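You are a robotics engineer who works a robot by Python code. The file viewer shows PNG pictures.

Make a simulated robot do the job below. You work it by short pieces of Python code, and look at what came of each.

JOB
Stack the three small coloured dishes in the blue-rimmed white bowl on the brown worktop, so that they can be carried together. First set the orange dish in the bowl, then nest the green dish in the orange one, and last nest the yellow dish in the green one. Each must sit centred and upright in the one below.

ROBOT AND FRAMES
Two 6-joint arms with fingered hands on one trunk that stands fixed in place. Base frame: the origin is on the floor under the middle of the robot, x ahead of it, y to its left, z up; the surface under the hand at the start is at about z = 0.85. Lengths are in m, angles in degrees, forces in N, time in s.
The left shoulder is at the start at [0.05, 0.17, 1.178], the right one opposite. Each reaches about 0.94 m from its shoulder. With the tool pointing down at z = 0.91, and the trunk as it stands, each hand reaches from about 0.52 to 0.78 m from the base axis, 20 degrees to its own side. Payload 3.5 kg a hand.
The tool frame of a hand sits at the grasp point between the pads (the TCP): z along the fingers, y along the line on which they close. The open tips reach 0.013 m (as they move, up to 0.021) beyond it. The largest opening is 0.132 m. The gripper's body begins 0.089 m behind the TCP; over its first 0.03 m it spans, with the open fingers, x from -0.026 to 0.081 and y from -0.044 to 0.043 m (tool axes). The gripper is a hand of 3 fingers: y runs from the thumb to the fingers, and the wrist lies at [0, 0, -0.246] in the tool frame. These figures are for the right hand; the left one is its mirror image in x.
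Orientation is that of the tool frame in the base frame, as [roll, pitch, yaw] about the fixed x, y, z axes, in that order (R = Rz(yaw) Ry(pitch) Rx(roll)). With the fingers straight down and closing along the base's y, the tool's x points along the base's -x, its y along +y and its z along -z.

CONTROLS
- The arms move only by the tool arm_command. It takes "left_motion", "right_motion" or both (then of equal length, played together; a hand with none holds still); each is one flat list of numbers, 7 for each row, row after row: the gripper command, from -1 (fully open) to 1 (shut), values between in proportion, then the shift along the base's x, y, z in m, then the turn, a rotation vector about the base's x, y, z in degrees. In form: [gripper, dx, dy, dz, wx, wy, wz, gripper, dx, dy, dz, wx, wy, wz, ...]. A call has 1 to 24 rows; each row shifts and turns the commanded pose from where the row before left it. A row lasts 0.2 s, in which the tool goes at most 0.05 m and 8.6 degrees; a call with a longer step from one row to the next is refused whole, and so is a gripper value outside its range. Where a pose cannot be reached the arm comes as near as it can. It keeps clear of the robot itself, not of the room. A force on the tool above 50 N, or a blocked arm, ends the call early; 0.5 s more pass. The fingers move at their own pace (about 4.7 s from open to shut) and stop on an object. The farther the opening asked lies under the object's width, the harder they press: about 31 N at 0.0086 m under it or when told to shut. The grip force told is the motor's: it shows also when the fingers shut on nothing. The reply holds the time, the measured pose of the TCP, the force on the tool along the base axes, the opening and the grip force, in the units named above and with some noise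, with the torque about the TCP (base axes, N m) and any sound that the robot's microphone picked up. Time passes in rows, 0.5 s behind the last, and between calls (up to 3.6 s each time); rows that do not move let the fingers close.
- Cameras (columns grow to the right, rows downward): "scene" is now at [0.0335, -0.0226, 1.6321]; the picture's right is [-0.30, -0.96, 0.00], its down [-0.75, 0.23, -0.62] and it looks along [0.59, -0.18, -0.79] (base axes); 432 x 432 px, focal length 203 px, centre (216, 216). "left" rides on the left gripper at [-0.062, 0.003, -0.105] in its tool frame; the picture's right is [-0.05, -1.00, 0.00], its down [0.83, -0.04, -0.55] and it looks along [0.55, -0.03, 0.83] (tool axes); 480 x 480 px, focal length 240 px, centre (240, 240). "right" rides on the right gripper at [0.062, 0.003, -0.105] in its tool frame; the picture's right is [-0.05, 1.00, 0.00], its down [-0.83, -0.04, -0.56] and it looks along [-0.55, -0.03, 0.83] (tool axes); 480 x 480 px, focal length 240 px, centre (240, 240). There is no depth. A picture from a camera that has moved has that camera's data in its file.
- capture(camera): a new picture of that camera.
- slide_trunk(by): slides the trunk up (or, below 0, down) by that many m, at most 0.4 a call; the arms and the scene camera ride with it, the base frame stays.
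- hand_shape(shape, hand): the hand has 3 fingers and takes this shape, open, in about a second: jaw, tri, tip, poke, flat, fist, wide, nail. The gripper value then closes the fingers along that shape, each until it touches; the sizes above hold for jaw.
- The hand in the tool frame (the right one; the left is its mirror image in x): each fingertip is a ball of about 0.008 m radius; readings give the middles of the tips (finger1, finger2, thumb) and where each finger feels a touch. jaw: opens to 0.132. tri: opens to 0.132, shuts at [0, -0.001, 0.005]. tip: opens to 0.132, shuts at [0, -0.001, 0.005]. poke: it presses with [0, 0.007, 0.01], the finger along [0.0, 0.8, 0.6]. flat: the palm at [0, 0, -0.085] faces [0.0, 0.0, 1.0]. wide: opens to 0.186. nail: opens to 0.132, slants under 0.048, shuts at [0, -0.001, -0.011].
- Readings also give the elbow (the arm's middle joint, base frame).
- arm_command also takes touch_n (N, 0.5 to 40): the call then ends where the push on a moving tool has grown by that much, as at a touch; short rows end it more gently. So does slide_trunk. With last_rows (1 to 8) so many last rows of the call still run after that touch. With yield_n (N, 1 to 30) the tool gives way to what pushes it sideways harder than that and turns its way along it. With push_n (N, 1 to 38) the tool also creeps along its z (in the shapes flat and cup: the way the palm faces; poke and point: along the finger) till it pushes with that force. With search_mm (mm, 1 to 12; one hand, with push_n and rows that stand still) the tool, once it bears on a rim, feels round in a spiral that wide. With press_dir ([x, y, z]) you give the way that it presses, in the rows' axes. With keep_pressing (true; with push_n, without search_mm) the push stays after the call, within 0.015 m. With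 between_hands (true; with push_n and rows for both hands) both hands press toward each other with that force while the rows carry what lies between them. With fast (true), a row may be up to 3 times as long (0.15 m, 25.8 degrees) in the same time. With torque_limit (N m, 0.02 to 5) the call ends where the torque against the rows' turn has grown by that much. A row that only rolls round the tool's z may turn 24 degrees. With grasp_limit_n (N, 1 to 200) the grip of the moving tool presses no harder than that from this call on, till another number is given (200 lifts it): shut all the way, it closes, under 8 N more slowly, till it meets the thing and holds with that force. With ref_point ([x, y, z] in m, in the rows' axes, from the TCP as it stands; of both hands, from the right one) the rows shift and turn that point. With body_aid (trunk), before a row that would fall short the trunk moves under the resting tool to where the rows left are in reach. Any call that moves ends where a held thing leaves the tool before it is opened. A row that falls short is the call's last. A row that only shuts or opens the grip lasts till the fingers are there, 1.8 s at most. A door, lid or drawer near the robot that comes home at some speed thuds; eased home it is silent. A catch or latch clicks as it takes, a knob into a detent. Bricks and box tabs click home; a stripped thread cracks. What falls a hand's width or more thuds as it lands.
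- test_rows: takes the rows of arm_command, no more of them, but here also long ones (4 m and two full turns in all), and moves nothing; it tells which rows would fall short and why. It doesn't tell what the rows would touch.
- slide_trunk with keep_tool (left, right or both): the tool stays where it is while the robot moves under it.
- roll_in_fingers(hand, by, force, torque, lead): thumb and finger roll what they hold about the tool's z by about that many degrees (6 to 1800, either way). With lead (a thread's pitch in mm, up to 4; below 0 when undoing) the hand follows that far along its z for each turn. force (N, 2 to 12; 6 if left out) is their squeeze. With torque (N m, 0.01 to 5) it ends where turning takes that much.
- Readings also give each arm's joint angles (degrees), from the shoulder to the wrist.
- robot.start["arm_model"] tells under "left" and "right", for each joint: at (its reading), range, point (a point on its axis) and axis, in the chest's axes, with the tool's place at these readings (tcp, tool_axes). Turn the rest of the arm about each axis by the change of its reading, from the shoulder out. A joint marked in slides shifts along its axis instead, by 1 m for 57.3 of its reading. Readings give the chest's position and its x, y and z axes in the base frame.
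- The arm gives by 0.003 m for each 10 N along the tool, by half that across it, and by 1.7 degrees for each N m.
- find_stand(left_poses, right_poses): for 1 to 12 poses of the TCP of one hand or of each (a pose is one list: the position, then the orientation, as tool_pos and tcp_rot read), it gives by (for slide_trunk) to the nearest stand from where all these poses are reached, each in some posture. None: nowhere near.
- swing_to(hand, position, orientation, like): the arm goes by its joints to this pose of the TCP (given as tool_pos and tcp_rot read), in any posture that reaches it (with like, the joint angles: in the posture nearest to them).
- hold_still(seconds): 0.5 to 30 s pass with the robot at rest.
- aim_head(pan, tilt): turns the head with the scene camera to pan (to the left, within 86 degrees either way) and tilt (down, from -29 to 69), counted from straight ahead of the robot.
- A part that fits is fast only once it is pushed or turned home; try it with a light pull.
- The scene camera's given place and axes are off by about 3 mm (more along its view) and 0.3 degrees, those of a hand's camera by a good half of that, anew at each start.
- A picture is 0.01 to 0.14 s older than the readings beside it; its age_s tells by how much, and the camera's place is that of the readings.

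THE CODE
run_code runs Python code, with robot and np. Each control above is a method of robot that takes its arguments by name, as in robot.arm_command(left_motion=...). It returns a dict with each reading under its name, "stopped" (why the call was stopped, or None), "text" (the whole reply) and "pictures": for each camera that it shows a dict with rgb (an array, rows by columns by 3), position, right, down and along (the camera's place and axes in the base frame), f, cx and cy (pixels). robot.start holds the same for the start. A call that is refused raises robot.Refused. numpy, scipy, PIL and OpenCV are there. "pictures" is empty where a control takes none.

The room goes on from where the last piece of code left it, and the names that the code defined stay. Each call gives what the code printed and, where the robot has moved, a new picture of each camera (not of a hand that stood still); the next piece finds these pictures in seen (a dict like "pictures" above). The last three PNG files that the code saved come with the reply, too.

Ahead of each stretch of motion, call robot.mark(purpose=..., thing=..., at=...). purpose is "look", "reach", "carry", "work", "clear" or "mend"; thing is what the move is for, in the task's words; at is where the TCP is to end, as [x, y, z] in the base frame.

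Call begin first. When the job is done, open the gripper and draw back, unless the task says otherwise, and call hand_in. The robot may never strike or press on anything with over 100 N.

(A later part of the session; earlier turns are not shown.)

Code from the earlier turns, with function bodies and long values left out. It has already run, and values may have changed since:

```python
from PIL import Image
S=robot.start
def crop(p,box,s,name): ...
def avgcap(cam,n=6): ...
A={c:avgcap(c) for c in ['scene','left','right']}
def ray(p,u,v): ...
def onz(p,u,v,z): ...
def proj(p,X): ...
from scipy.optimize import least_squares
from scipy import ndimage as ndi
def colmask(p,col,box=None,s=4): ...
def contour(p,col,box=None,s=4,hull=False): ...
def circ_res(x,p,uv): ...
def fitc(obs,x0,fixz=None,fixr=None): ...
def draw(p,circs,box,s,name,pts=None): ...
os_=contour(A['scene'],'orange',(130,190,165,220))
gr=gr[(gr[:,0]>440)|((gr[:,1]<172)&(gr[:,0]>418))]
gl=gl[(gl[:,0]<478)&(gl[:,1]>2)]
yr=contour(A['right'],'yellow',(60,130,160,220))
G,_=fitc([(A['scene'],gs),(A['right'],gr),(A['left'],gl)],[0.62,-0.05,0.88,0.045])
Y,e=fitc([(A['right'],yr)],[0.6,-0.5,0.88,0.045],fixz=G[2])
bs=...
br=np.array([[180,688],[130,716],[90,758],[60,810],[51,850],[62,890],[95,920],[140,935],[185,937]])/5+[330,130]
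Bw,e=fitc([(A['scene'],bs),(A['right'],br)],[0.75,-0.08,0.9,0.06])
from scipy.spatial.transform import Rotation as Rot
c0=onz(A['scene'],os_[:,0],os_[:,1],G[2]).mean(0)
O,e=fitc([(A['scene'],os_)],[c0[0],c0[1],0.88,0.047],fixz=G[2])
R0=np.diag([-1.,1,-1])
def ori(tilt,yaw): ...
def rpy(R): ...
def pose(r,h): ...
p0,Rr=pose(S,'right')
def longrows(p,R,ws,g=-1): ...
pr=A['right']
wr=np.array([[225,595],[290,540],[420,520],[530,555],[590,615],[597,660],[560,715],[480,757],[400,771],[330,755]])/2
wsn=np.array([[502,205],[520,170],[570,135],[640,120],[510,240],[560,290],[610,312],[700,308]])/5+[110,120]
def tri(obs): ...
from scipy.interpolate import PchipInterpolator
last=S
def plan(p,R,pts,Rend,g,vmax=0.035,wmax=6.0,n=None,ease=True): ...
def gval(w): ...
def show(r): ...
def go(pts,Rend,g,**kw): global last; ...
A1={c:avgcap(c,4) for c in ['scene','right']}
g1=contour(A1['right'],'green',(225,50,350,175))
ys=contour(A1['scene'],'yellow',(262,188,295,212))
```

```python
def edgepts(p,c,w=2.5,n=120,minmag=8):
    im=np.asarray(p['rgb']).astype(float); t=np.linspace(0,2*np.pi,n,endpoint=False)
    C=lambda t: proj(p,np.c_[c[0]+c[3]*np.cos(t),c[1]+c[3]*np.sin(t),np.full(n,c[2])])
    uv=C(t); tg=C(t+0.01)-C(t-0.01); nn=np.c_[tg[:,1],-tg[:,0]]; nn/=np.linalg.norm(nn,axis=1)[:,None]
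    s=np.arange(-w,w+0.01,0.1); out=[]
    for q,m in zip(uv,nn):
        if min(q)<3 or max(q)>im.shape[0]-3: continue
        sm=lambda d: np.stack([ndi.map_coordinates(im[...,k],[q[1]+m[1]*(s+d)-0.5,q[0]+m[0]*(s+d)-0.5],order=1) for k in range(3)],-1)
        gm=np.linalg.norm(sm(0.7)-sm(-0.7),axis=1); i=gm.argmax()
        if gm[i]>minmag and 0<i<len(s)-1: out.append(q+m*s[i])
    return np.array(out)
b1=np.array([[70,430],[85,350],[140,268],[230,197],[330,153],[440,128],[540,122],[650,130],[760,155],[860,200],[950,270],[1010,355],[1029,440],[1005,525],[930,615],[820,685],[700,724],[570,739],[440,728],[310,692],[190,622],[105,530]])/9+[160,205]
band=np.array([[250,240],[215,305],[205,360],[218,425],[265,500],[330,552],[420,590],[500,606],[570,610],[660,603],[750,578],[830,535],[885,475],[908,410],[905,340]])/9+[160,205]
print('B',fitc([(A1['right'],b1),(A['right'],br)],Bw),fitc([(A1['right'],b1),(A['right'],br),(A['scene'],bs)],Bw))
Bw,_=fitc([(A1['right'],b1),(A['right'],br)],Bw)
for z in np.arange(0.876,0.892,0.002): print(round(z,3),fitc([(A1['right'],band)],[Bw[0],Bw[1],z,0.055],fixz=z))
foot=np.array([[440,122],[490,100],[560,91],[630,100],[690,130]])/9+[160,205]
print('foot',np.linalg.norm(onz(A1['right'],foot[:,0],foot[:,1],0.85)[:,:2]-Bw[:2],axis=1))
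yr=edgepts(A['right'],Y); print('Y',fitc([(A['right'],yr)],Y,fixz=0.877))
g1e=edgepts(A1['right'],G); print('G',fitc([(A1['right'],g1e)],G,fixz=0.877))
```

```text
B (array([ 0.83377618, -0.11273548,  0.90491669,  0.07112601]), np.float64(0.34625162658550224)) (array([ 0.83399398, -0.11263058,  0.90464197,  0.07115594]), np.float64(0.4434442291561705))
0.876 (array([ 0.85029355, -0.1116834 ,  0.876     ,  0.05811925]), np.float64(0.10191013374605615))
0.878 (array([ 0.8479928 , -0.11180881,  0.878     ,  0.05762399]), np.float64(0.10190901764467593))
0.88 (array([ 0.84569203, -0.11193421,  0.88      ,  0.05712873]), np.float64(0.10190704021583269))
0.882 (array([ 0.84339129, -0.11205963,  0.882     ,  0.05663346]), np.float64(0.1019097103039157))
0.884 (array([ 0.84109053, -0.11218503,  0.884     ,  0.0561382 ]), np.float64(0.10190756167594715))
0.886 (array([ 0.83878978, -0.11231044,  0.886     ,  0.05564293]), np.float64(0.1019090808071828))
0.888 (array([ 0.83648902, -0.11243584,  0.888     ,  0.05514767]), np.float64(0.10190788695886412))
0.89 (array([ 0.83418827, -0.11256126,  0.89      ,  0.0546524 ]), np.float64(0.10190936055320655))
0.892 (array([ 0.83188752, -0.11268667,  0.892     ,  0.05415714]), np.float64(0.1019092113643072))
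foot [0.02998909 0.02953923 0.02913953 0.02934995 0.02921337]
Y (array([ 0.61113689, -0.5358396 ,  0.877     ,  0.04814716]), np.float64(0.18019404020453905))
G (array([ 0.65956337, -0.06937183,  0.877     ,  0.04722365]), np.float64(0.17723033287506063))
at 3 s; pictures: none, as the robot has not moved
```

```python
TILT=22
Rg=ori(TILT,22)
pre=np.array([O[0],O[1],0.877])-0.06*Rg[:,2]
print(pre)
go([[0.715,0.04,0.975],pre],Rg,gval(0.116))
A2={c:avgcap(c,4) for c in ['scene','right']}
o2=contour(A2['right'],'orange')
O2,e=fitc([(A2['right'],o2)],O,fixz=0.877);print(O2,e)
o2=edgepts(A2['right'],O2,w=3)
for z in (0.873,0.875,0.877,0.879,0.881): print(fitc([(A2['right'],o2)],O2,fixz=z))
draw(A2['right'],[O2],(120,120,360,360),4,'a.png',o2)
```

```text
[0.75137529 0.09869482 0.93263103]
time: 5.4
right_tool_pos: [0.7499, 0.0987, 0.933]
right_tcp_rot: [179.8, 21.9, -158.2]
right_ft_force: [0.6, -0.2, 1.0]
right_torque: [0.0, 0.0, 0.01]
right_width: 0.1144
right_gripper_force: 0.1
right_shape: jaw
right_fingertips: [[0.0127, 0.0666, 0.0052], [-0.0123, 0.0661, 0.0048], [0.0, -0.0673, 0.0043]]
right_joint angles: [-20.8, 88.7, 0.0, 13.6, 0.5, -66.8, -91.1]
right_elbow: [0.5722, 0.0246, 1.1669]
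right joints allow a turn about the tool's z of: [260.0, -80.0]
trunk travel left (down, up): [-0.663, 0.047]
chest position: [0.002, 0.0005, 1.1775]
[0.72075657 0.12118446 0.877      0.04801069] 0.3590372786085993
(array([0.72254946, 0.12310535, 0.873     , 0.04937295]), np.float64(0.28757134361595893))
(array([0.72159613, 0.12226528, 0.875     , 0.0486415 ]), np.float64(0.28756326527641507))
(array([0.7206428 , 0.1214252 , 0.877     , 0.04791005]), np.float64(0.2875549521191838))
(array([0.71968946, 0.12058513, 0.879     , 0.04717861]), np.float64(0.2875112802790266))
(array([0.71873615, 0.11974504, 0.881     , 0.04644715]), np.float64(0.28755711339223566))
at 6 s; pictures: scene, right, a.png
```

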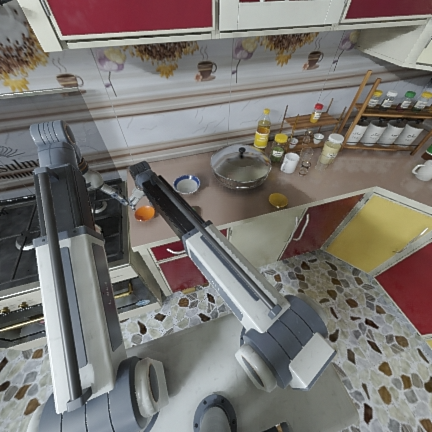

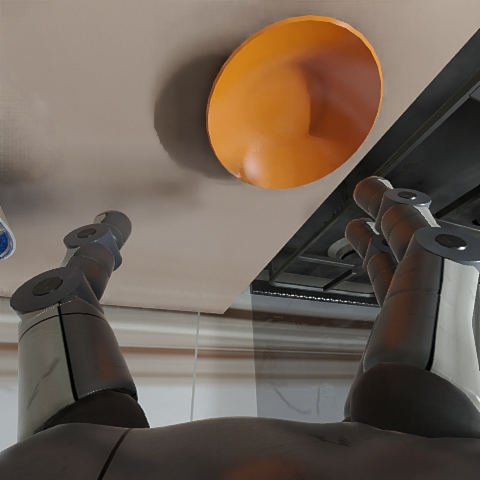

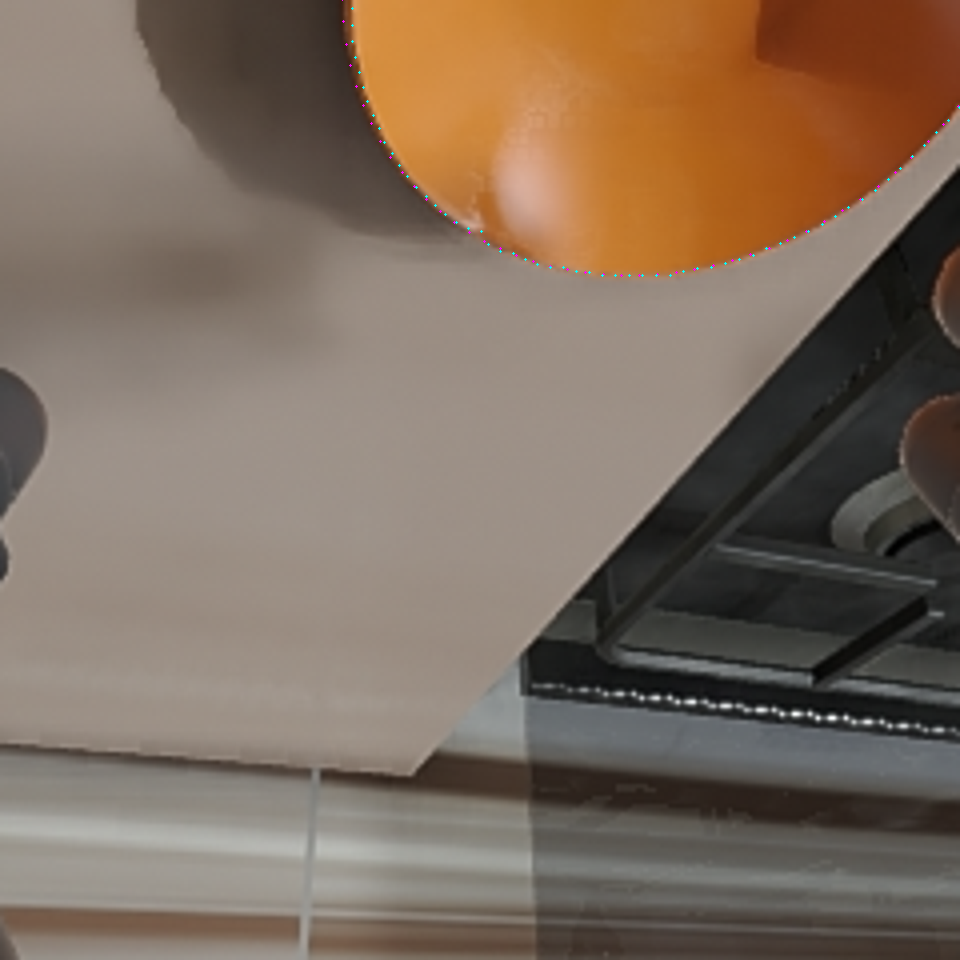

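```python
A3={c:avgcap(c,4) for c in ['scene','right','left']}
ims=[Image.fromarray(np.asarray(a['scene']['rgb']).astype(np.uint8)).crop((120,130,340,240)).resize((880,440),Image.BICUBIC) for a in (A,A1,A3)]
W=Image.new('RGB',(880,1320))
for i,m in enumerate(ims): W.paste(m,(0,440*i))
W.save('a.png')
for p in (last['pictures'].get('right'),A2['right'],seen['right'],A3['right']):
    if p is None: continue
    c,_=fitc([(p,contour(p,'orange'))],O2,fixz=0.877); print(fitc([(p,edgepts(p,c))],c,fixz=0.877))
os3=contour(A3['scene'],'orange',(130,195,165,230))
print(fitc([(A3['scene'],os3)],O2,fixz=0.877))
crop(A3['right'],(180,0,400,200),5,'b.png')
```

```text
(array([0.7206207 , 0.12143935, 0.877     , 0.04792821]), np.float64(0.24404497878829273))
(array([0.72063504, 0.12143156, 0.877     , 0.04792353]), np.float64(0.2645062800952301))
(array([0.72061294, 0.12144206, 0.877     , 0.04792461]), np.float64(0.2503204851669901))
(array([0.71726207, 0.12020305, 0.877     , 0.04584753]), np.float64(0.33479624380900647))
at 6 s; pictures: a.png, b.png
```

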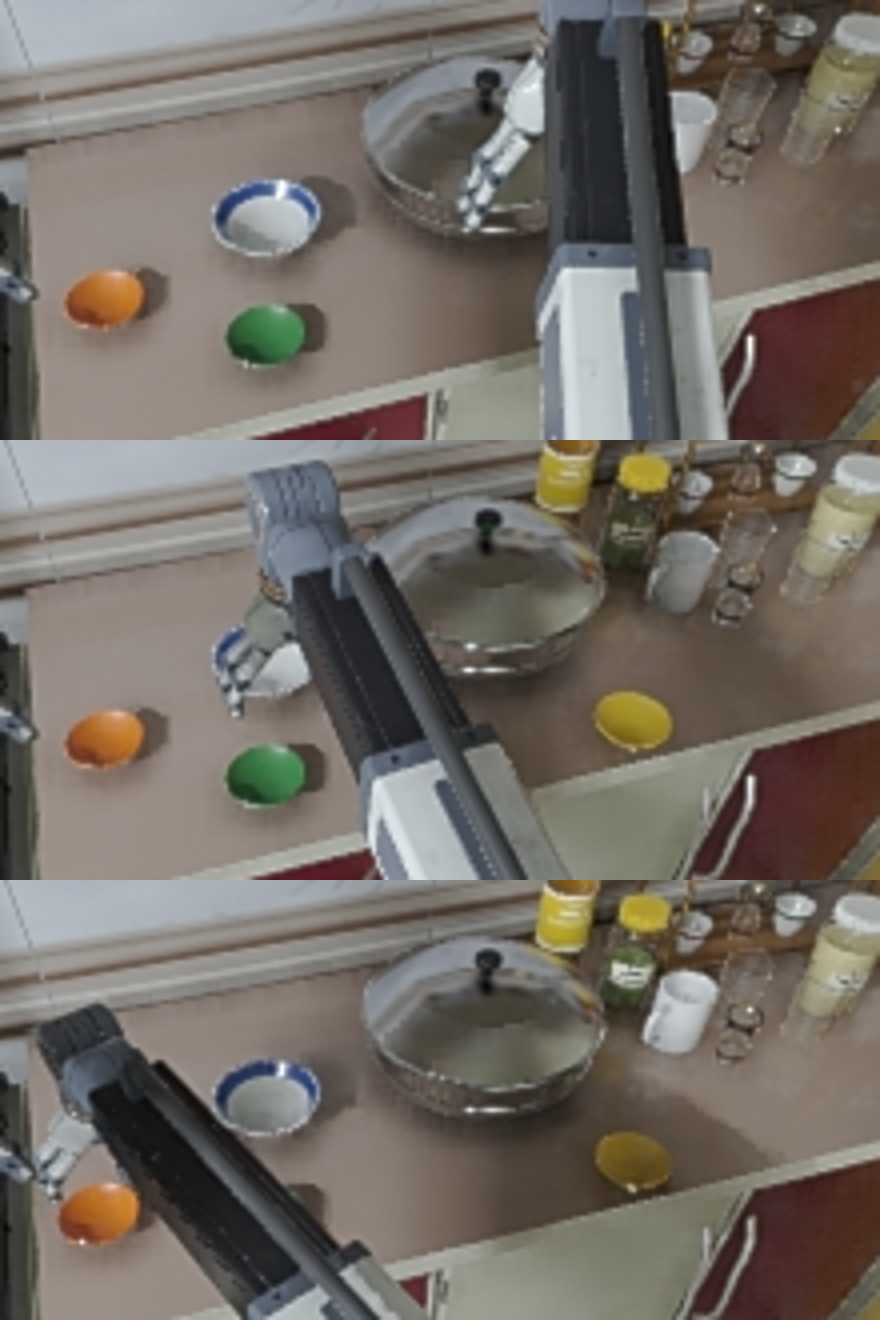

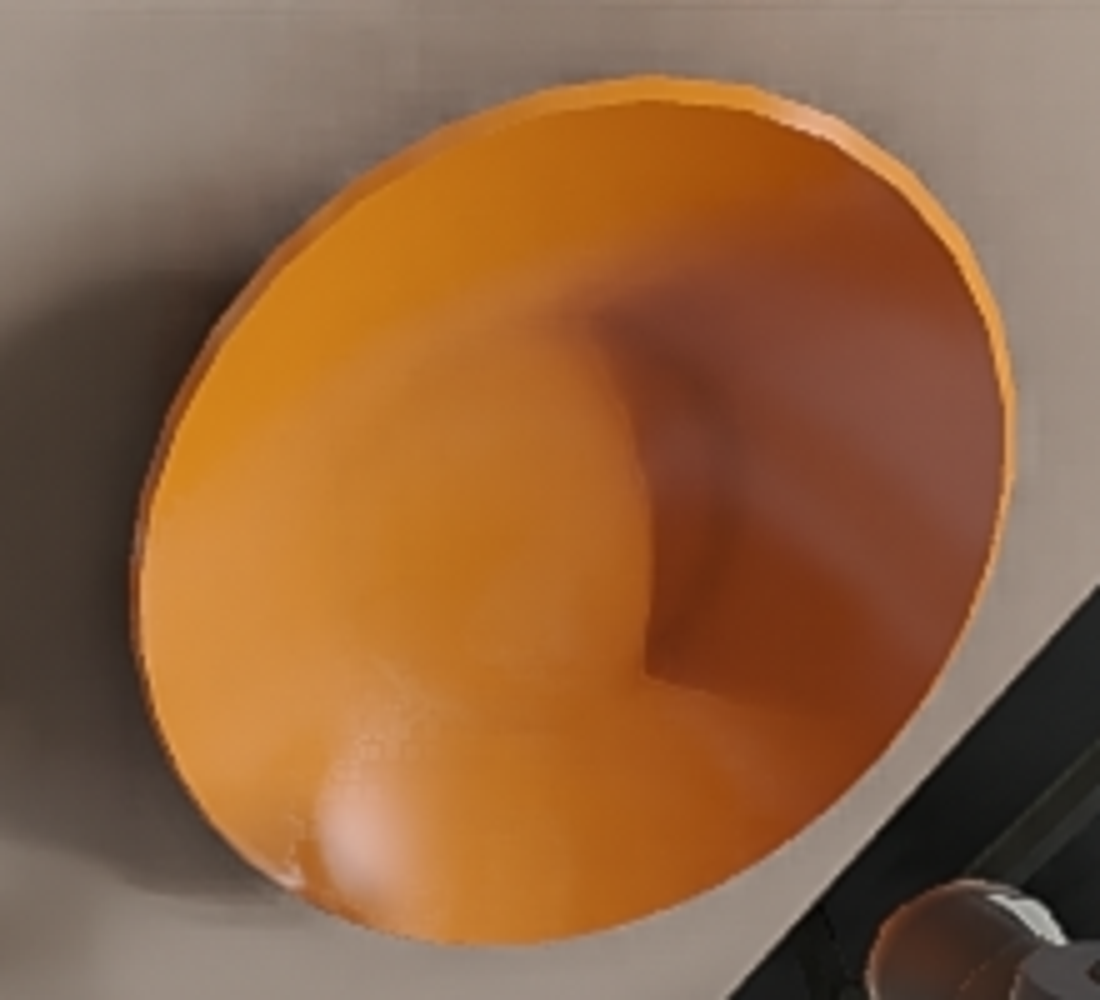

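```python
O=np.array([0.7203,0.1211,0.8777,0.0476])
Rg=ori(TILT,31)
p,R=pose(last,'right')
pts=[[O[0]+0.002,O[1]-0.002,0.910],[O[0],O[1],0.896],[O[0],O[1],0.879]]
t=robot.test_rows(right_motion=plan(p,R,pts,Rg,gval(0.116),vmax=0.014))['text'];print(t)
if t.startswith('every row'):
    robot.mark(purpose='reach',thing='orange dish',at=[float(O[0]),float(O[1]),0.878])
    go(pts,Rg,gval(0.116),vmax=0.014)
    A4={c:avgcap(c,4) for c in ['right']}
    o4=edgepts(A4['right'],O,w=5)
    print(fitc([(A4['right'],o4)],O,fixz=0.877),fitc([(A4['right'],o4),(A2['right'],o2)],O))
    draw(A4['right'],[O],(80,100,420,320),3,'a.png',o4)
```

```text
every row is in reach
right fingertips at the last pose, as now bent (base frame): [[0.679, 0.174, 0.869], [0.698, 0.185, 0.878], [0.757, 0.065, 0.875]]
time: 7.7
right_tool_pos: [0.7204, 0.1209, 0.8787]
right_tcp_rot: [-179.6, 21.9, -149.0]
right_ft_force: [-0.2, -0.5, -0.6]
right_torque: [0.0, 0.02, -0.01]
right_width: 0.1144
right_gripper_force: 0.0
right_shape: jaw
right_fingertips: [[0.0127, 0.0666, 0.0052], [-0.0123, 0.0661, 0.0048], [0.0, -0.0673, 0.0043]]
right_joint angles: [-22.5, 83.7, 0.0, 12.8, 3.3, -62.0, -99.5]
right_elbow: [0.5498, 0.034, 1.121]
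right joints allow a turn about the tool's z of: [270.0, -70.0]
trunk travel left (down, up): [-0.663, 0.047]
chest position: [0.0019, 0.0005, 1.1775]
(array([0.72241694, 0.12170575, 0.877     , 0.04833177]), np.float64(0.25773940930255024)) (array([0.71971629, 0.12027631, 0.87940247, 0.04689374]), np.float64(0.31824139184981753))
at 8 s; pictures: scene, right, a.png
```

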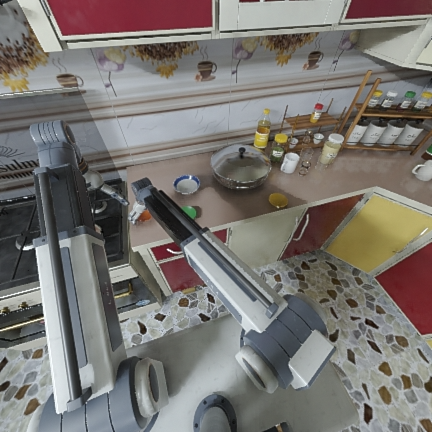

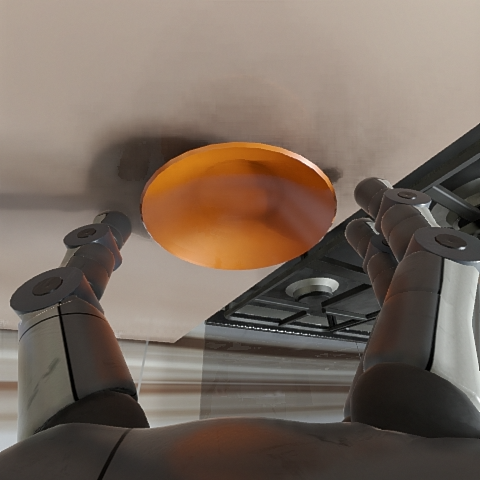

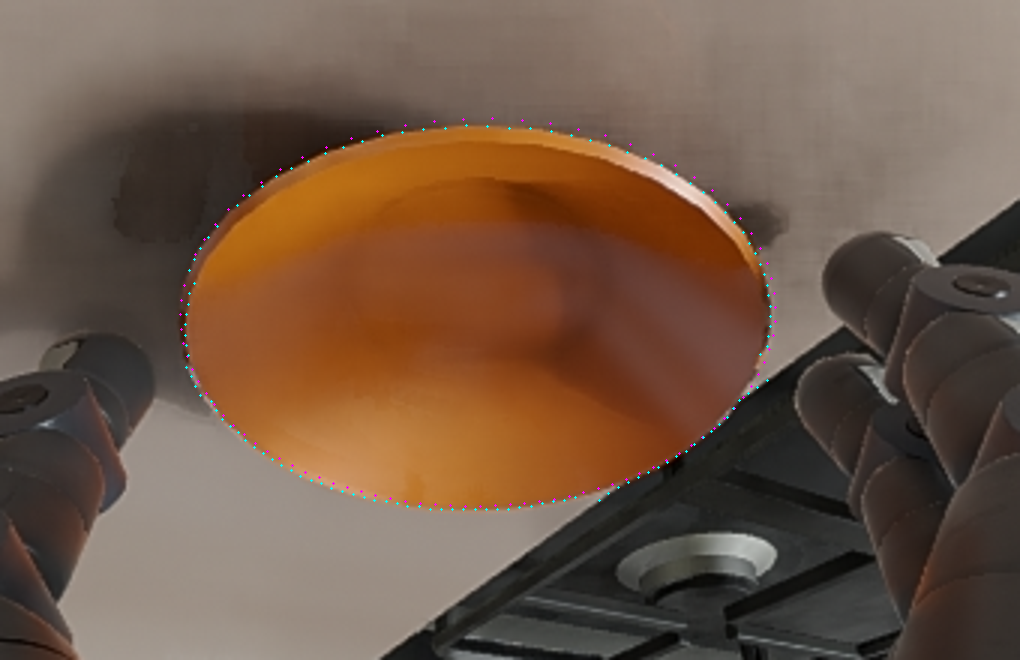

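```python
O=np.array([0.7199,0.1205,0.8792,0.047])
last=robot.arm_command(right_motion=[1,0,0,0,0,0,0]*2,grasp_limit_n=8); show(last)
def fit5(p,uv,c0,r):
    # tilted rim: centre (3) and slopes (2)
    def res(x):
        n=np.array([x[3],x[4],1.]);n/=np.linalg.norm(n)
        d=ray(p,uv[:,0],uv[:,1]);o=np.array(p['position']);X=o+d*(((x[:3]-o)@n)/(d@n))[:,None]
        e=X-x[:3];m=np.linalg.norm(e,axis=1);Yp=x[:3]+e/m[:,None]*r
        return np.sign(m-r)*np.linalg.norm(proj(p,Yp)-uv,axis=1)
    s=least_squares(res,list(c0[:3])+[0,0],loss='cauchy',f_scale=0.5,x_scale=[.01,.01,.01,.1,.1])
    return np.round(s.x[:3],4),np.round(np.degrees(np.arctan(s.x[3:])),1),round(np.median(np.abs(s.fun)),2)
print('before',fit5(A4['right'],o4,O,0.047))
q=avgcap('right',3); e=edgepts(q,O,w=6); print('after',fit5(q,e,O,0.047))
draw(q,[O],(80,100,420,320),3,'a.png',e)
```

```text
time: 10.0
right_tool_pos: [0.7206, 0.1209, 0.8787]
right_tcp_rot: [-179.6, 21.9, -149.0]
right_ft_force: [0.5, -0.2, 0.5]
right_mean force: [0.12, -0.12, 0.01]
right_torque: [-0.01, 0.0, 0.01]
right_width: 0.081
right_gripper_force: 8.4
right_shape: jaw
right_fingertips: [[0.0122, 0.0467, 0.0046], [-0.0119, 0.0496, 0.0045], [0.0005, -0.0538, 0.0041]]
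right_touch: [[0.0073, 0.0432, -0.0007], [-0.0109, 0.0439, 0.0034], [-0.0023, -0.0479, 0.0009]]
right_joint angles: [-22.5, 83.7, 0.0, 12.8, 3.3, -62.0, -99.4]
right_elbow: [0.5498, 0.034, 1.121]
right joints allow a turn about the tool's z of: [270.0, -70.0]
trunk travel left (down, up): [-0.663, 0.047]
chest position: [0.002, 0.0005, 1.1775]
before (array([0.7202, 0.1206, 0.8789]), array([-0.3, -0.1]), np.float64(0.21))
after (array([0.7205, 0.1205, 0.8793]), array([0.6, 0.3]), np.float64(0.26))
at 10 s; pictures: scene, right, a.png
```

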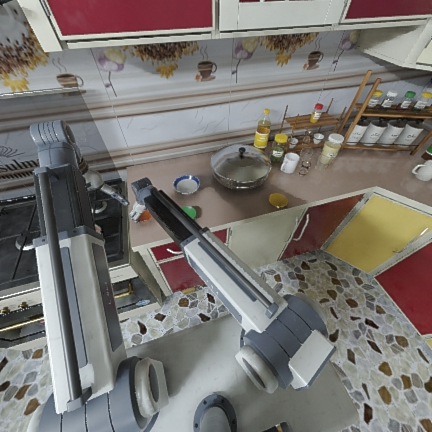

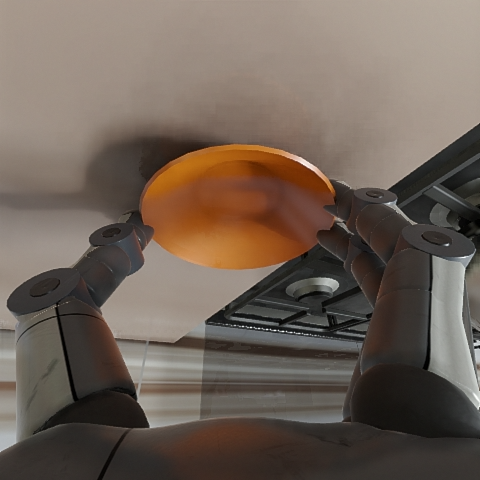

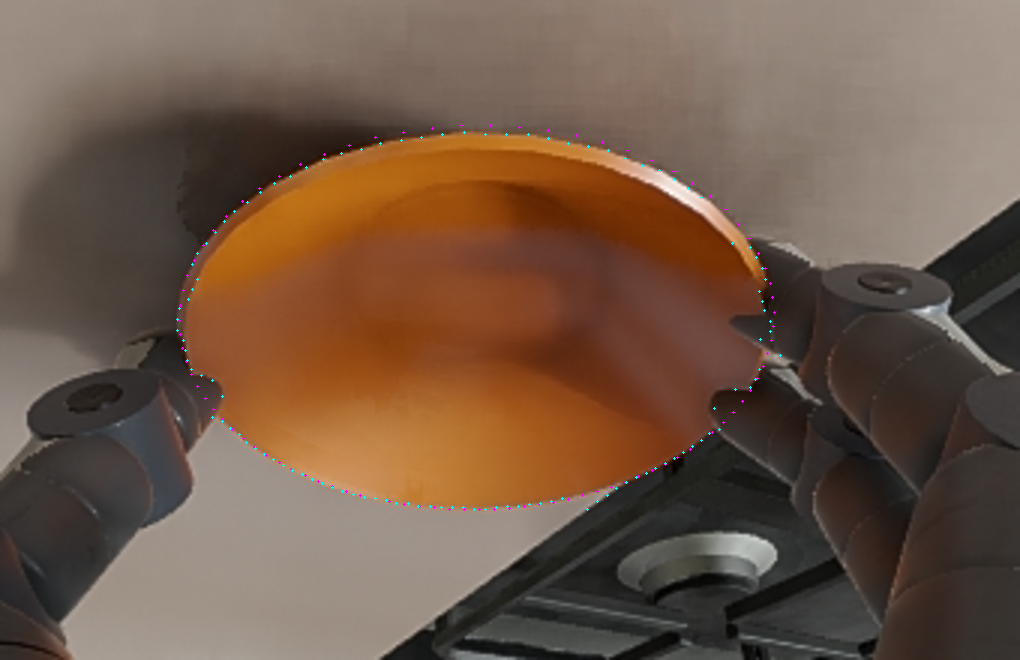

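```python
p,R=pose(last,'right')
Rp=ori(TILT,4.5)
robot.mark(purpose='carry',thing='orange dish',at=[float(Bw[0]),float(Bw[1]),0.907])
go([p+[0.002,-0.002,0.03],[0.755,0.05,0.952],[0.80,-0.04,0.958],[Bw[0],Bw[1],0.948]],Rp,1,vmax=0.026)
def held(q,r,off=np.zeros(3),w=6):
    p,R=pose(r,'right'); c=np.r_[p+R@off,0.047]; e=edgepts(q,c,w=w); f=fit5(q,e,c,0.047); return f,e,c
A5={c:avgcap(c,4) for c in ['scene','right']}
f,e,c=held(A5['right'],last);print(f)
draw(A5['right'],[c,Bw],(80,20,420,320),3,'a.png',e)
draw(A5['scene'],[c,Bw],(150,145,230,225),10,'b.png')
```

```text
time: 13.3
right_tool_pos: [0.834, -0.1117, 0.948]
right_tcp_rot: [179.6, 22.2, -175.4]
right_ft_force: [0.2, 0.2, 0.0]
right_torque: [0.01, 0.02, -0.02]
right_width: 0.0807
right_gripper_force: 8.3
right_shape: jaw
right_fingertips: [[0.0122, 0.0467, 0.0046], [-0.0119, 0.0496, 0.0045], [0.0005, -0.0538, 0.0041]]
right_touch: [[0.008, 0.0434, -0.0014], [-0.0102, 0.044, 0.004], [-0.0013, -0.048, 0.001]]
right_joint angles: [-4.1, 89.9, 0.0, 15.5, 0.6, -67.6, -90.7]
right_elbow: [0.6385, -0.1307, 1.1774]
right joints allow a turn about the tool's z of: [260.0, -80.0]
trunk travel left (down, up): [-0.663, 0.047]
chest position: [0.0021, 0.0002, 1.1775]
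(array([ 0.8338, -0.1107,  0.9483]), array([ 0.7, -1.3]), np.float64(0.34))
at 13 s; pictures: scene, right, a.png, b.png
```

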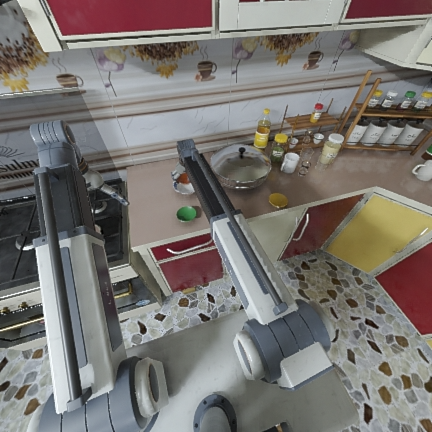

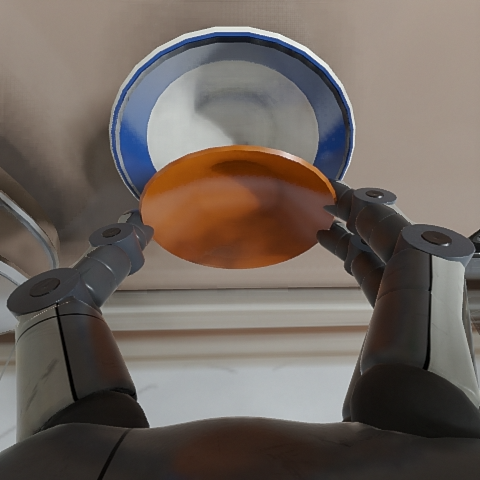

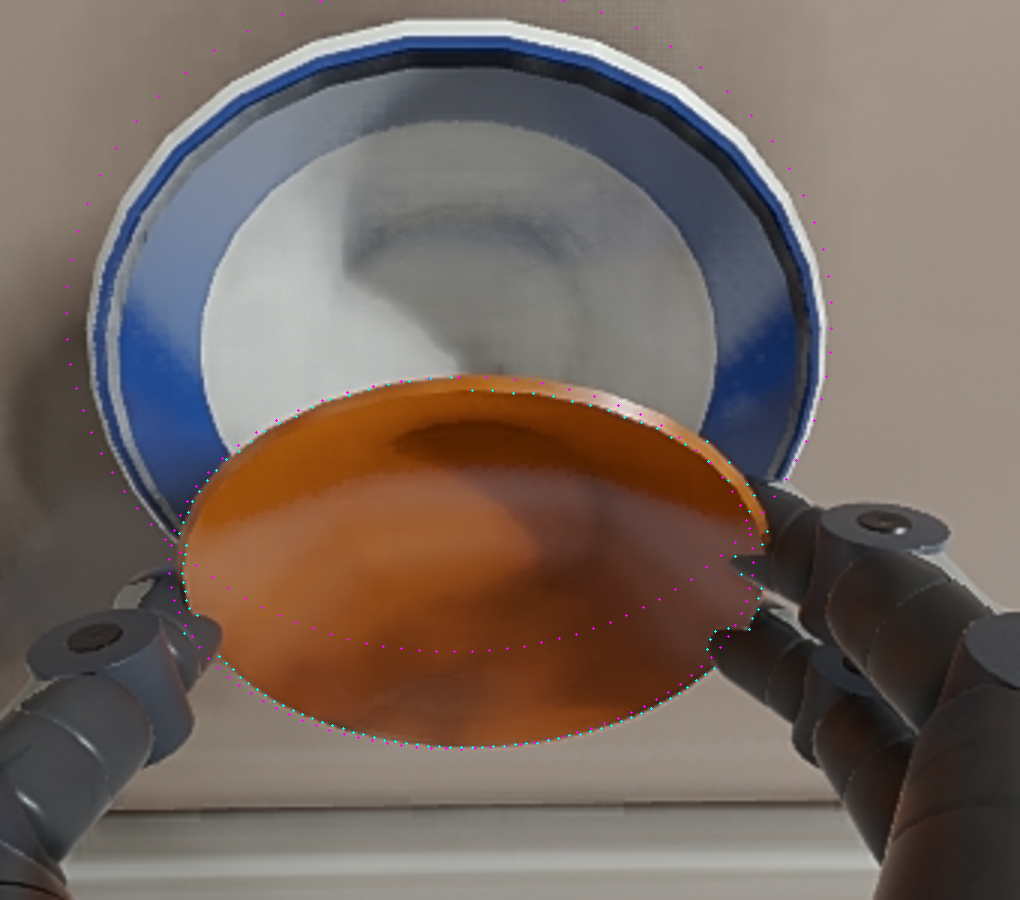

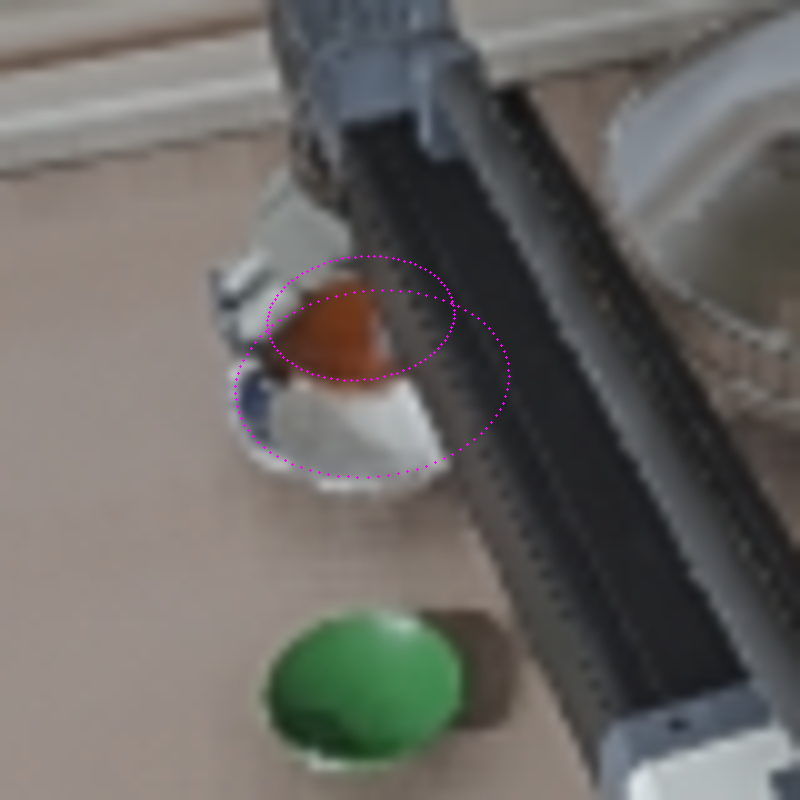

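```python
b5=np.array([[172,538],[120,465],[95,400],[87,330],[95,270],[122,195],[170,130],[230,78],[310,38],[400,19],[460,18],[515,21],[600,43],[680,82],[745,135],[790,195],[817,265],[827,335],[820,410],[790,475]])/3+[80,20]
band5=np.array([[228,455],[208,405],[201,345],[212,280],[245,215],[300,160],[370,130],[450,120],[530,128],[600,157],[660,205],[700,270],[716,340],[713,400],[703,435]])/3+[80,20]
print(fitc([(A1['right'],b1),(A5['right'],b5)],Bw),fitc([(A1['right'],b1),(A5['right'],b5),(A['right'],br)],Bw))
print(fitc([(A1['right'],band),(A5['right'],band5)],[Bw[0],Bw[1],0.89,0.055]))
for z in (0.899,0.901,0.903,0.905): print(fitc([(A5['right'],b5)],Bw,fixz=z),fitc([(A1['right'],b1)],Bw,fixz=z))
```

```text
(array([ 0.83986726, -0.11144578,  0.8999866 ,  0.07295701]), np.float64(0.39071971707315833)) (array([ 0.83951025, -0.11145287,  0.90025118,  0.07270752]), np.float64(0.4368038648796915))
(array([ 0.83901648, -0.11176319,  0.88547417,  0.05585195]), np.float64(0.2769616023504313))
(array([ 0.84064874, -0.11134545,  0.899     ,  0.07349449]), np.float64(0.24832934824872588)) (array([ 0.84120914, -0.112296  ,  0.899     ,  0.07323017]), np.float64(0.2508004074306482))
(array([ 0.8389525 , -0.11139846,  0.901     ,  0.07229751]), np.float64(0.24832226415706626)) (array([ 0.83874425, -0.11242925,  0.901     ,  0.07253834]), np.float64(0.25080033451421624))
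(array([ 0.83725627, -0.11145147,  0.903     ,  0.07110053]), np.float64(0.24831785253680339)) (array([ 0.83627935, -0.11256249,  0.903     ,  0.07184651]), np.float64(0.25080019315701285))
(array([ 0.83556004, -0.11150447,  0.905     ,  0.06990355]), np.float64(0.24832849325082668)) (array([ 0.83381446, -0.11269574,  0.905     ,  0.07115468]), np.float64(0.2508004190813769))
at 13 s; pictures: none, as the robot has not moved
```

```python
Bw=np.array([0.8393,-0.1115,0.9003,0.0727])
tgt=[Bw[0],Bw[1]-0.001,0.904]
robot.mark(purpose='carry',thing='orange dish',at=[float(x) for x in tgt])
p,R=pose(last,'right')
Rp=ori(22.5,4.5)
t=robot.test_rows(right_motion=plan(p,R,[tgt],Rp,1,vmax=0.008))['text'];print(t)
if t.startswith('every row'):
    go([tgt],Rp,1,vmax=0.008,touch_n=2.5)
    q=avgcap('right',3)
    f,e,c=held(q,last,w=4);print(f)
    draw(q,[c,Bw],(60,80,440,330),3,'a.png',e)
```

```text
every row is in reach
right fingertips at the last pose, as now bent (base frame): [[0.827, -0.067, 0.895], [0.849, -0.061, 0.904], [0.846, -0.166, 0.9]]
time: 15.8
right_tool_pos: [0.8392, -0.1118, 0.9047]
right_tcp_rot: [-179.5, 22.5, -174.9]
right_ft_force: [0.0, 0.8, 0.4]
right_torque: [-0.05, 0.01, 0.0]
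right_width: 0.0805
right_gripper_force: 8.0
right_shape: jaw
right_fingertips: [[0.0122, 0.0467, 0.0046], [-0.0119, 0.0496, 0.0045], [-0.0001, -0.0528, 0.0046]]
right_touch: [[0.0084, 0.0438, -0.0016], [-0.011, 0.0439, 0.0047], [-0.0007, -0.0495, 0.0024]]
right_joint angles: [-4.3, 86.3, 0.0, 15.9, -0.2, -63.7, -90.6]
right_elbow: [0.6462, -0.1252, 1.1386]
right joints allow a turn about the tool's z of: [260.0, -80.0]
trunk travel left (down, up): [-0.663, 0.047]
chest position: [0.002, 0.0003, 1.1775]
(array([ 0.838 , -0.1111,  0.9046]), array([0.4, 0.2]), np.float64(0.22))
at 16 s; pictures: scene, right, a.png
```

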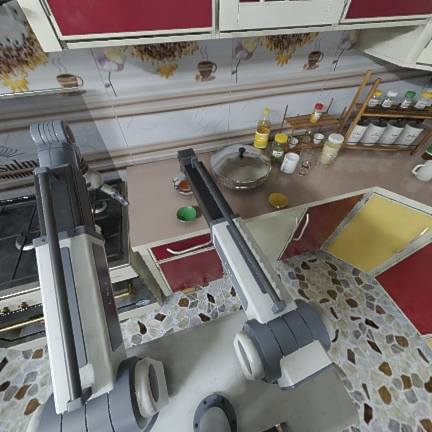

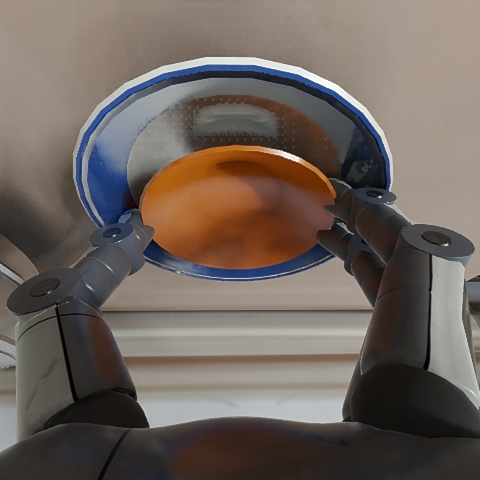

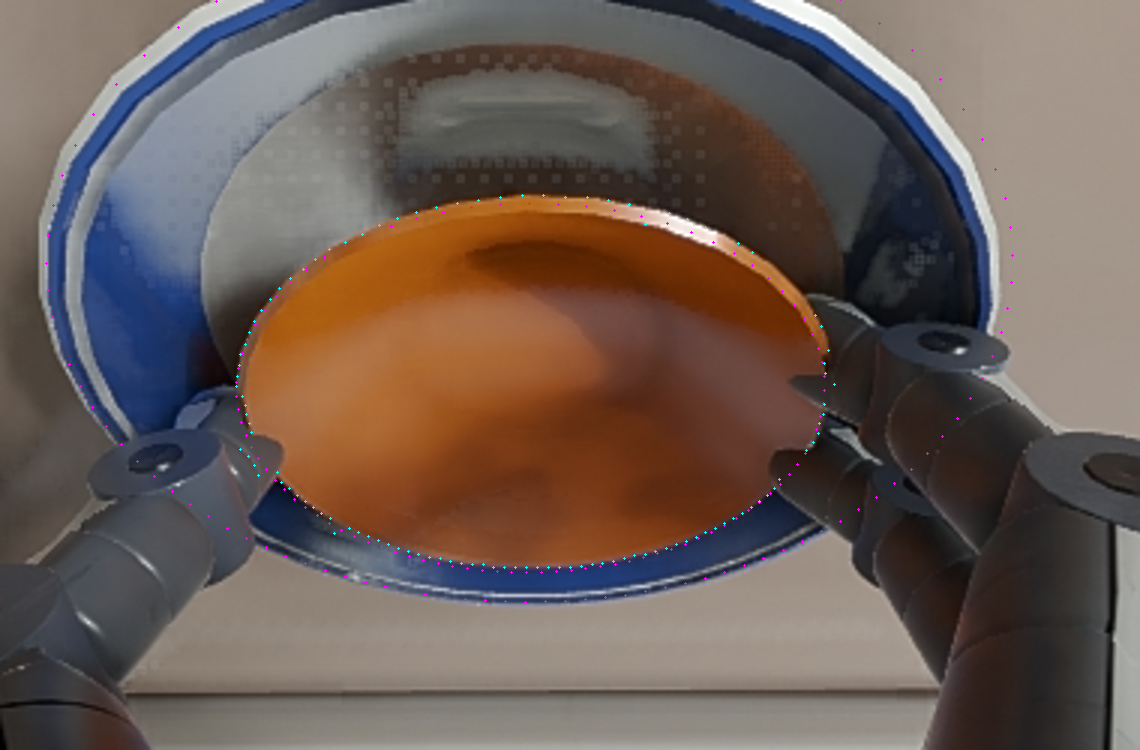

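```python
crop(q,(60,40,420,300),3,'a.png')
b6=np.array([[115,445],[75,390],[48,325],[38,260],[45,195],[75,125],[120,72],[200,5],[790,3],[860,45],[920,100],[965,155],[992,225],[1000,285],[990,335],[760,555],[660,588],[550,603],[440,598],[340,578]])/3+[60,80]
print(fitc([(q,b6)],Bw,fixz=0.9003),fit5(q,b6,Bw,0.0727))
s6=avgcap('scene',4); draw(s6,[Bw],(150,145,230,225),10,'b.png')
```

```text
(array([ 0.83946461, -0.11292653,  0.9003    ,  0.07253358]), np.float64(0.4692815136817874)) (array([ 0.8406, -0.1141,  0.8992]), array([-0.6, -0.4]), np.float64(0.3))
at 16 s; pictures: a.png, b.png
```

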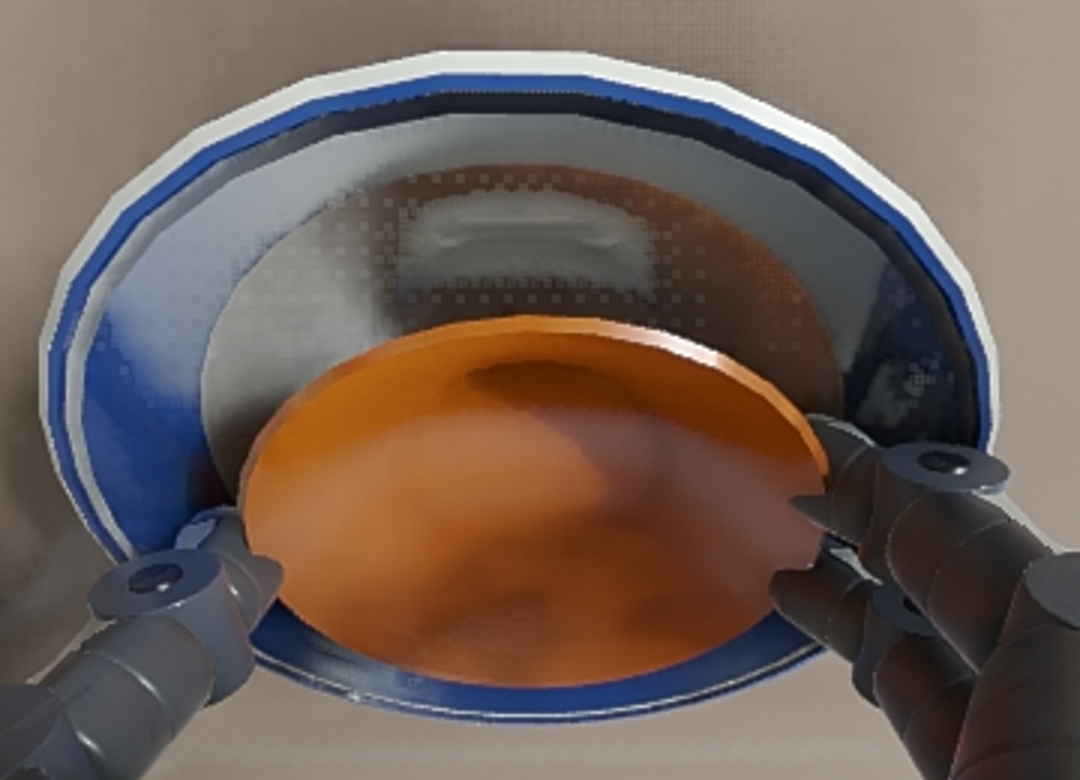

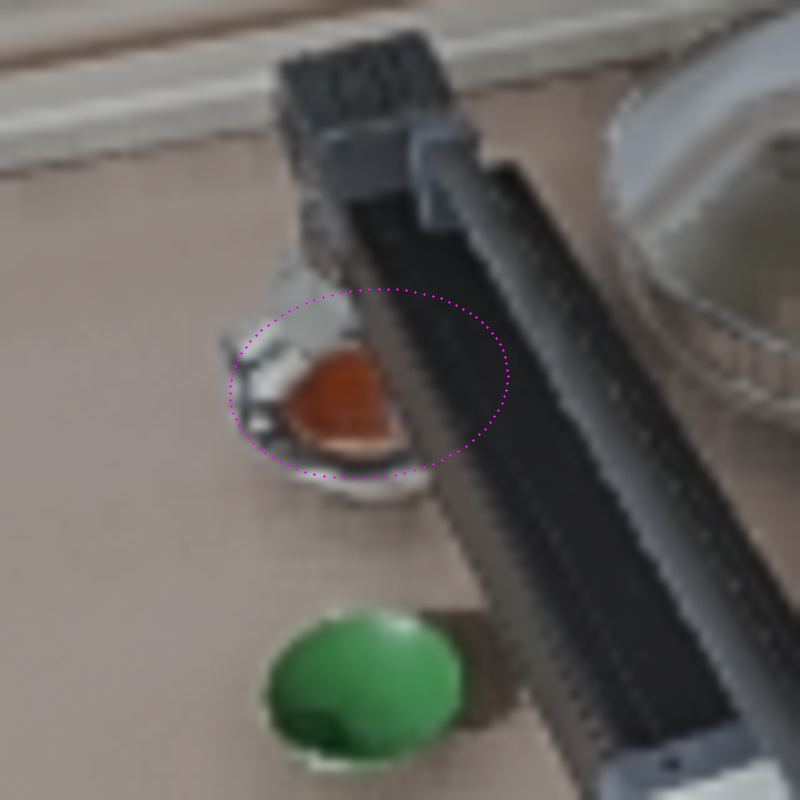

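```python
p,R=pose(last,'right')
robot.mark(purpose='clear',thing='orange dish',at=[float(p[0]),float(p[1]),float(p[2]+0.004)])
g=gval(0.093)
last=robot.arm_command(right_motion=[g,0.0005,-0.0003,0.0015,0,0,0, g,0.0003,-0.0003,0.0015,0,0,0, g,0,0,0.0008,0,0,0, g,0,0,0,0,0,0]); show(last)
A7={c:avgcap(c,3) for c in ['right']}
crop(A7['right'],(60,40,420,300),3,'a.png')
```

```text
time: 17.0
right_tool_pos: [0.8387, -0.1144, 0.9086]
right_tcp_rot: [-179.5, 22.5, -175.0]
right_ft_force: [0.3, -2.0, 2.8]
right_torque: [0.01, 0.04, 0.01]
right_width: 0.0906
right_gripper_force: 0.1
right_shape: jaw
right_fingertips: [[0.0121, 0.0504, 0.0064], [-0.0119, 0.0548, 0.0049], [-0.0002, -0.055, 0.0038]]
right_touch: [[0.0162, 0.0581, 0.0076], -, [0.0048, -0.0607, 0.0127]]
right_joint angles: [-4.1, 86.6, 0.0, 15.9, -0.1, -64.0, -90.8]
right_elbow: [0.6441, -0.1305, 1.1449]
right joints allow a turn about the tool's z of: [0.0, 0.0]
trunk travel left (down, up): [-0.663, 0.047]
chest position: [0.0018, 0.0001, 1.1775]
at 17 s; pictures: scene, right, a.png
```

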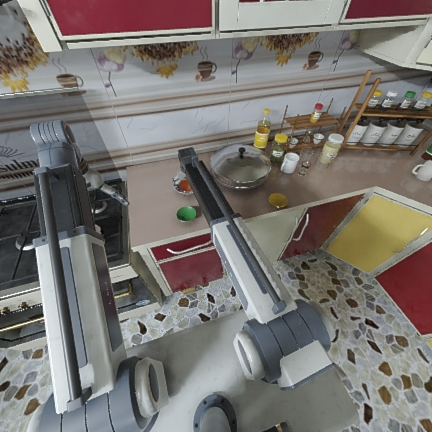

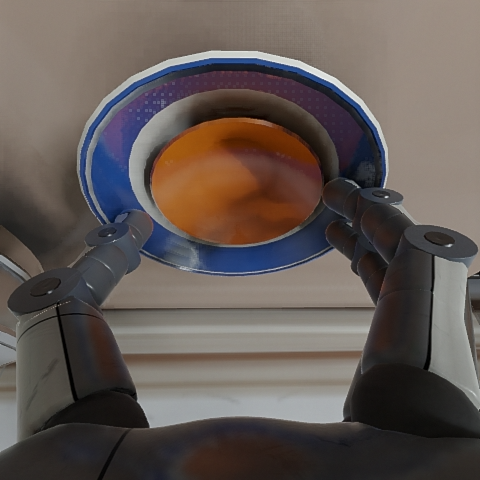

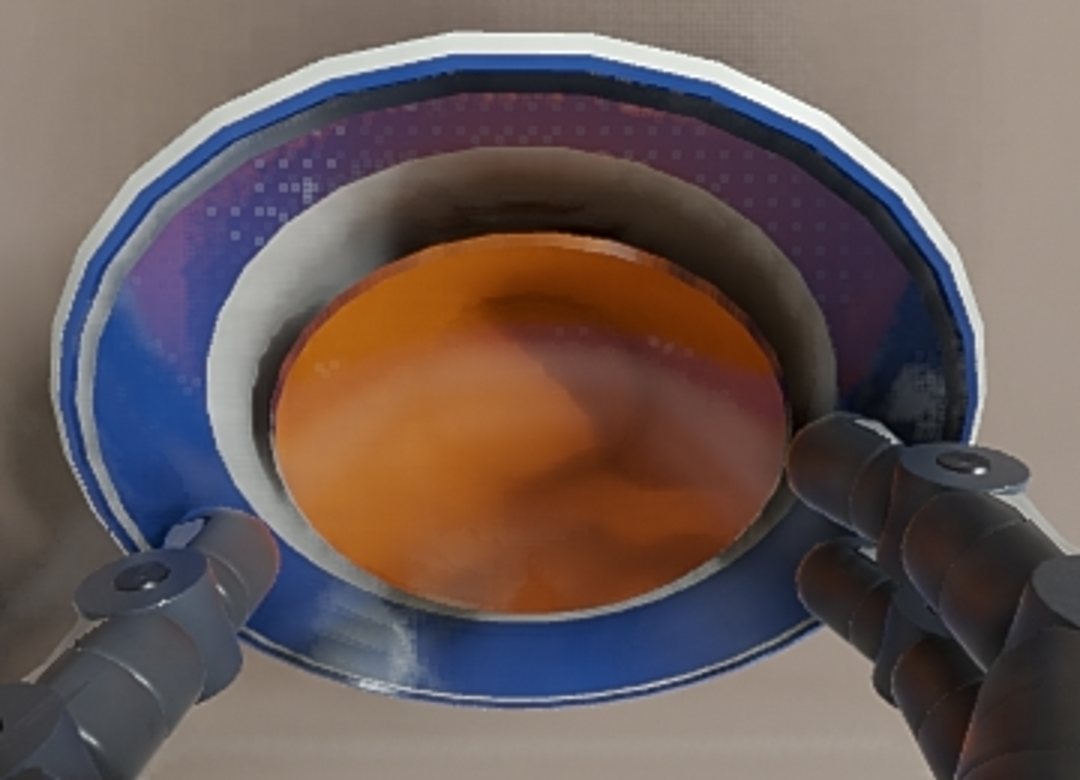

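```python
q=A7['right']
o7=np.array([[270,430],[280,370],[315,310],[380,265],[460,238],[540,232],[620,240],[700,275],[760,330],[788,395],[790,440],[775,500],[730,555],[660,592],[580,611],[520,613],[440,603],[360,570],[300,520],[277,475]])/3+[60,40]
f=fit5(q,o7,[0.839,-0.113,0.887],0.047);print(f, fitc([(q,o7)],[0.839,-0.113,0.887,0.047],fixr=0.047))
b7=np.array([[122,552],[80,485],[55,410],[52,350],[75,265],[130,180],[215,115],[325,62],[455,31],[595,34],[720,60],[830,115],[915,185],[965,260],[985,330],[980,430],[790,645],[680,690],[530,710],[400,698],[280,660]])/3+[60,40]
print(fitc([(q,b7)],Bw,fixz=0.9003),fit5(q,b7,Bw,0.0727))
gs2=contour(seen['scene'],'green',(170,200,205,230));print(fitc([(seen['scene'],gs2)],G,fixz=0.878))
```

```text
(array([ 0.8402, -0.1143,  0.8875]), array([-0.7,  0.3]), np.float64(0.36)) (array([ 0.83966904, -0.11440934,  0.88822818,  0.047     ]), np.float64(0.40511279395024313))
(array([ 0.84049713, -0.11513011,  0.9003    ,  0.07351389]), np.float64(0.3562780096703471)) (array([ 0.8395, -0.1151,  0.9008]), array([-0.3,  0.6]), np.float64(0.31))
(array([ 0.65457151, -0.07021713,  0.878     ,  0.04676932]), np.float64(0.17499456280931555))
at 17 s; pictures: none, as the robot has not moved
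```

```python
G=np.array([0.6589,-0.0699,0.879,0.047])
p,R=pose(last,'right')
Rg=ori(22.5,9)
robot.mark(purpose='reach',thing='green dish',at=[float(G[0]),float(G[1]),0.879])
rows=plan(p,R,[p+[-0.004,0,0.022],[0.79,-0.102,0.948],[0.70,-0.08,0.942],[G[0],G[1],0.915]],Rg,gval(0.114),vmax=0.026)
rows[0]=rows[7]=gval(0.093)
last=robot.arm_command(right_motion=rows); show(last)
A8={c:avgcap(c,3) for c in ['right','scene']}
q=A8['right']
c,_=fitc([(q,contour(q,'green'))],G,fixz=0.879); g8=edgepts(q,c,w=2)
print(c,fitc([(q,g8)],c,fixz=0.879),fitc([(q,g8),(A1['right'],g1e)],c),fit5(q,g8,c,0.047))
draw(q,[c],(80,20,420,320),3,'a.png',g8)
crop(A8['scene'],(150,145,230,225),10,'b.png')
```

```text
time: 19.7
right_tool_pos: [0.6606, -0.0679, 0.9143]
right_tcp_rot: [-179.9, 22.6, -171.4]
right_ft_force: [-0.2, -0.6, 1.1]
right_torque: [-0.01, 0.02, 0.0]
right_width: 0.1142
right_gripper_force: 0.1
right_shape: jaw
right_fingertips: [[0.0119, 0.0658, 0.0051], [-0.0118, 0.0648, 0.0046], [0.0006, -0.0668, 0.0038]]
right_joint angles: [-9.6, 86.2, 0.0, 6.0, -0.3, -63.5, -89.1]
right_elbow: [0.4698, -0.1014, 1.1474]
right joints allow a turn about the tool's z of: [260.0, -80.0]
trunk travel left (down, up): [-0.663, 0.047]
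chest position: [0.0018, 0.0003, 1.1775]
[ 0.6582902  -0.06929007  0.879       0.04725074] (array([ 0.65850901, -0.06923964,  0.879     ,  0.04733388]), np.float64(0.2624689362117139)) (array([ 0.65870145, -0.06959041,  0.87891076,  0.04716813]), np.float64(0.4413167283697009)) (array([ 0.6581, -0.0692,  0.8793]), array([-0.6,  0.3]), np.float64(0.23))
at 20 s; pictures: scene, right, a.png, b.png
```

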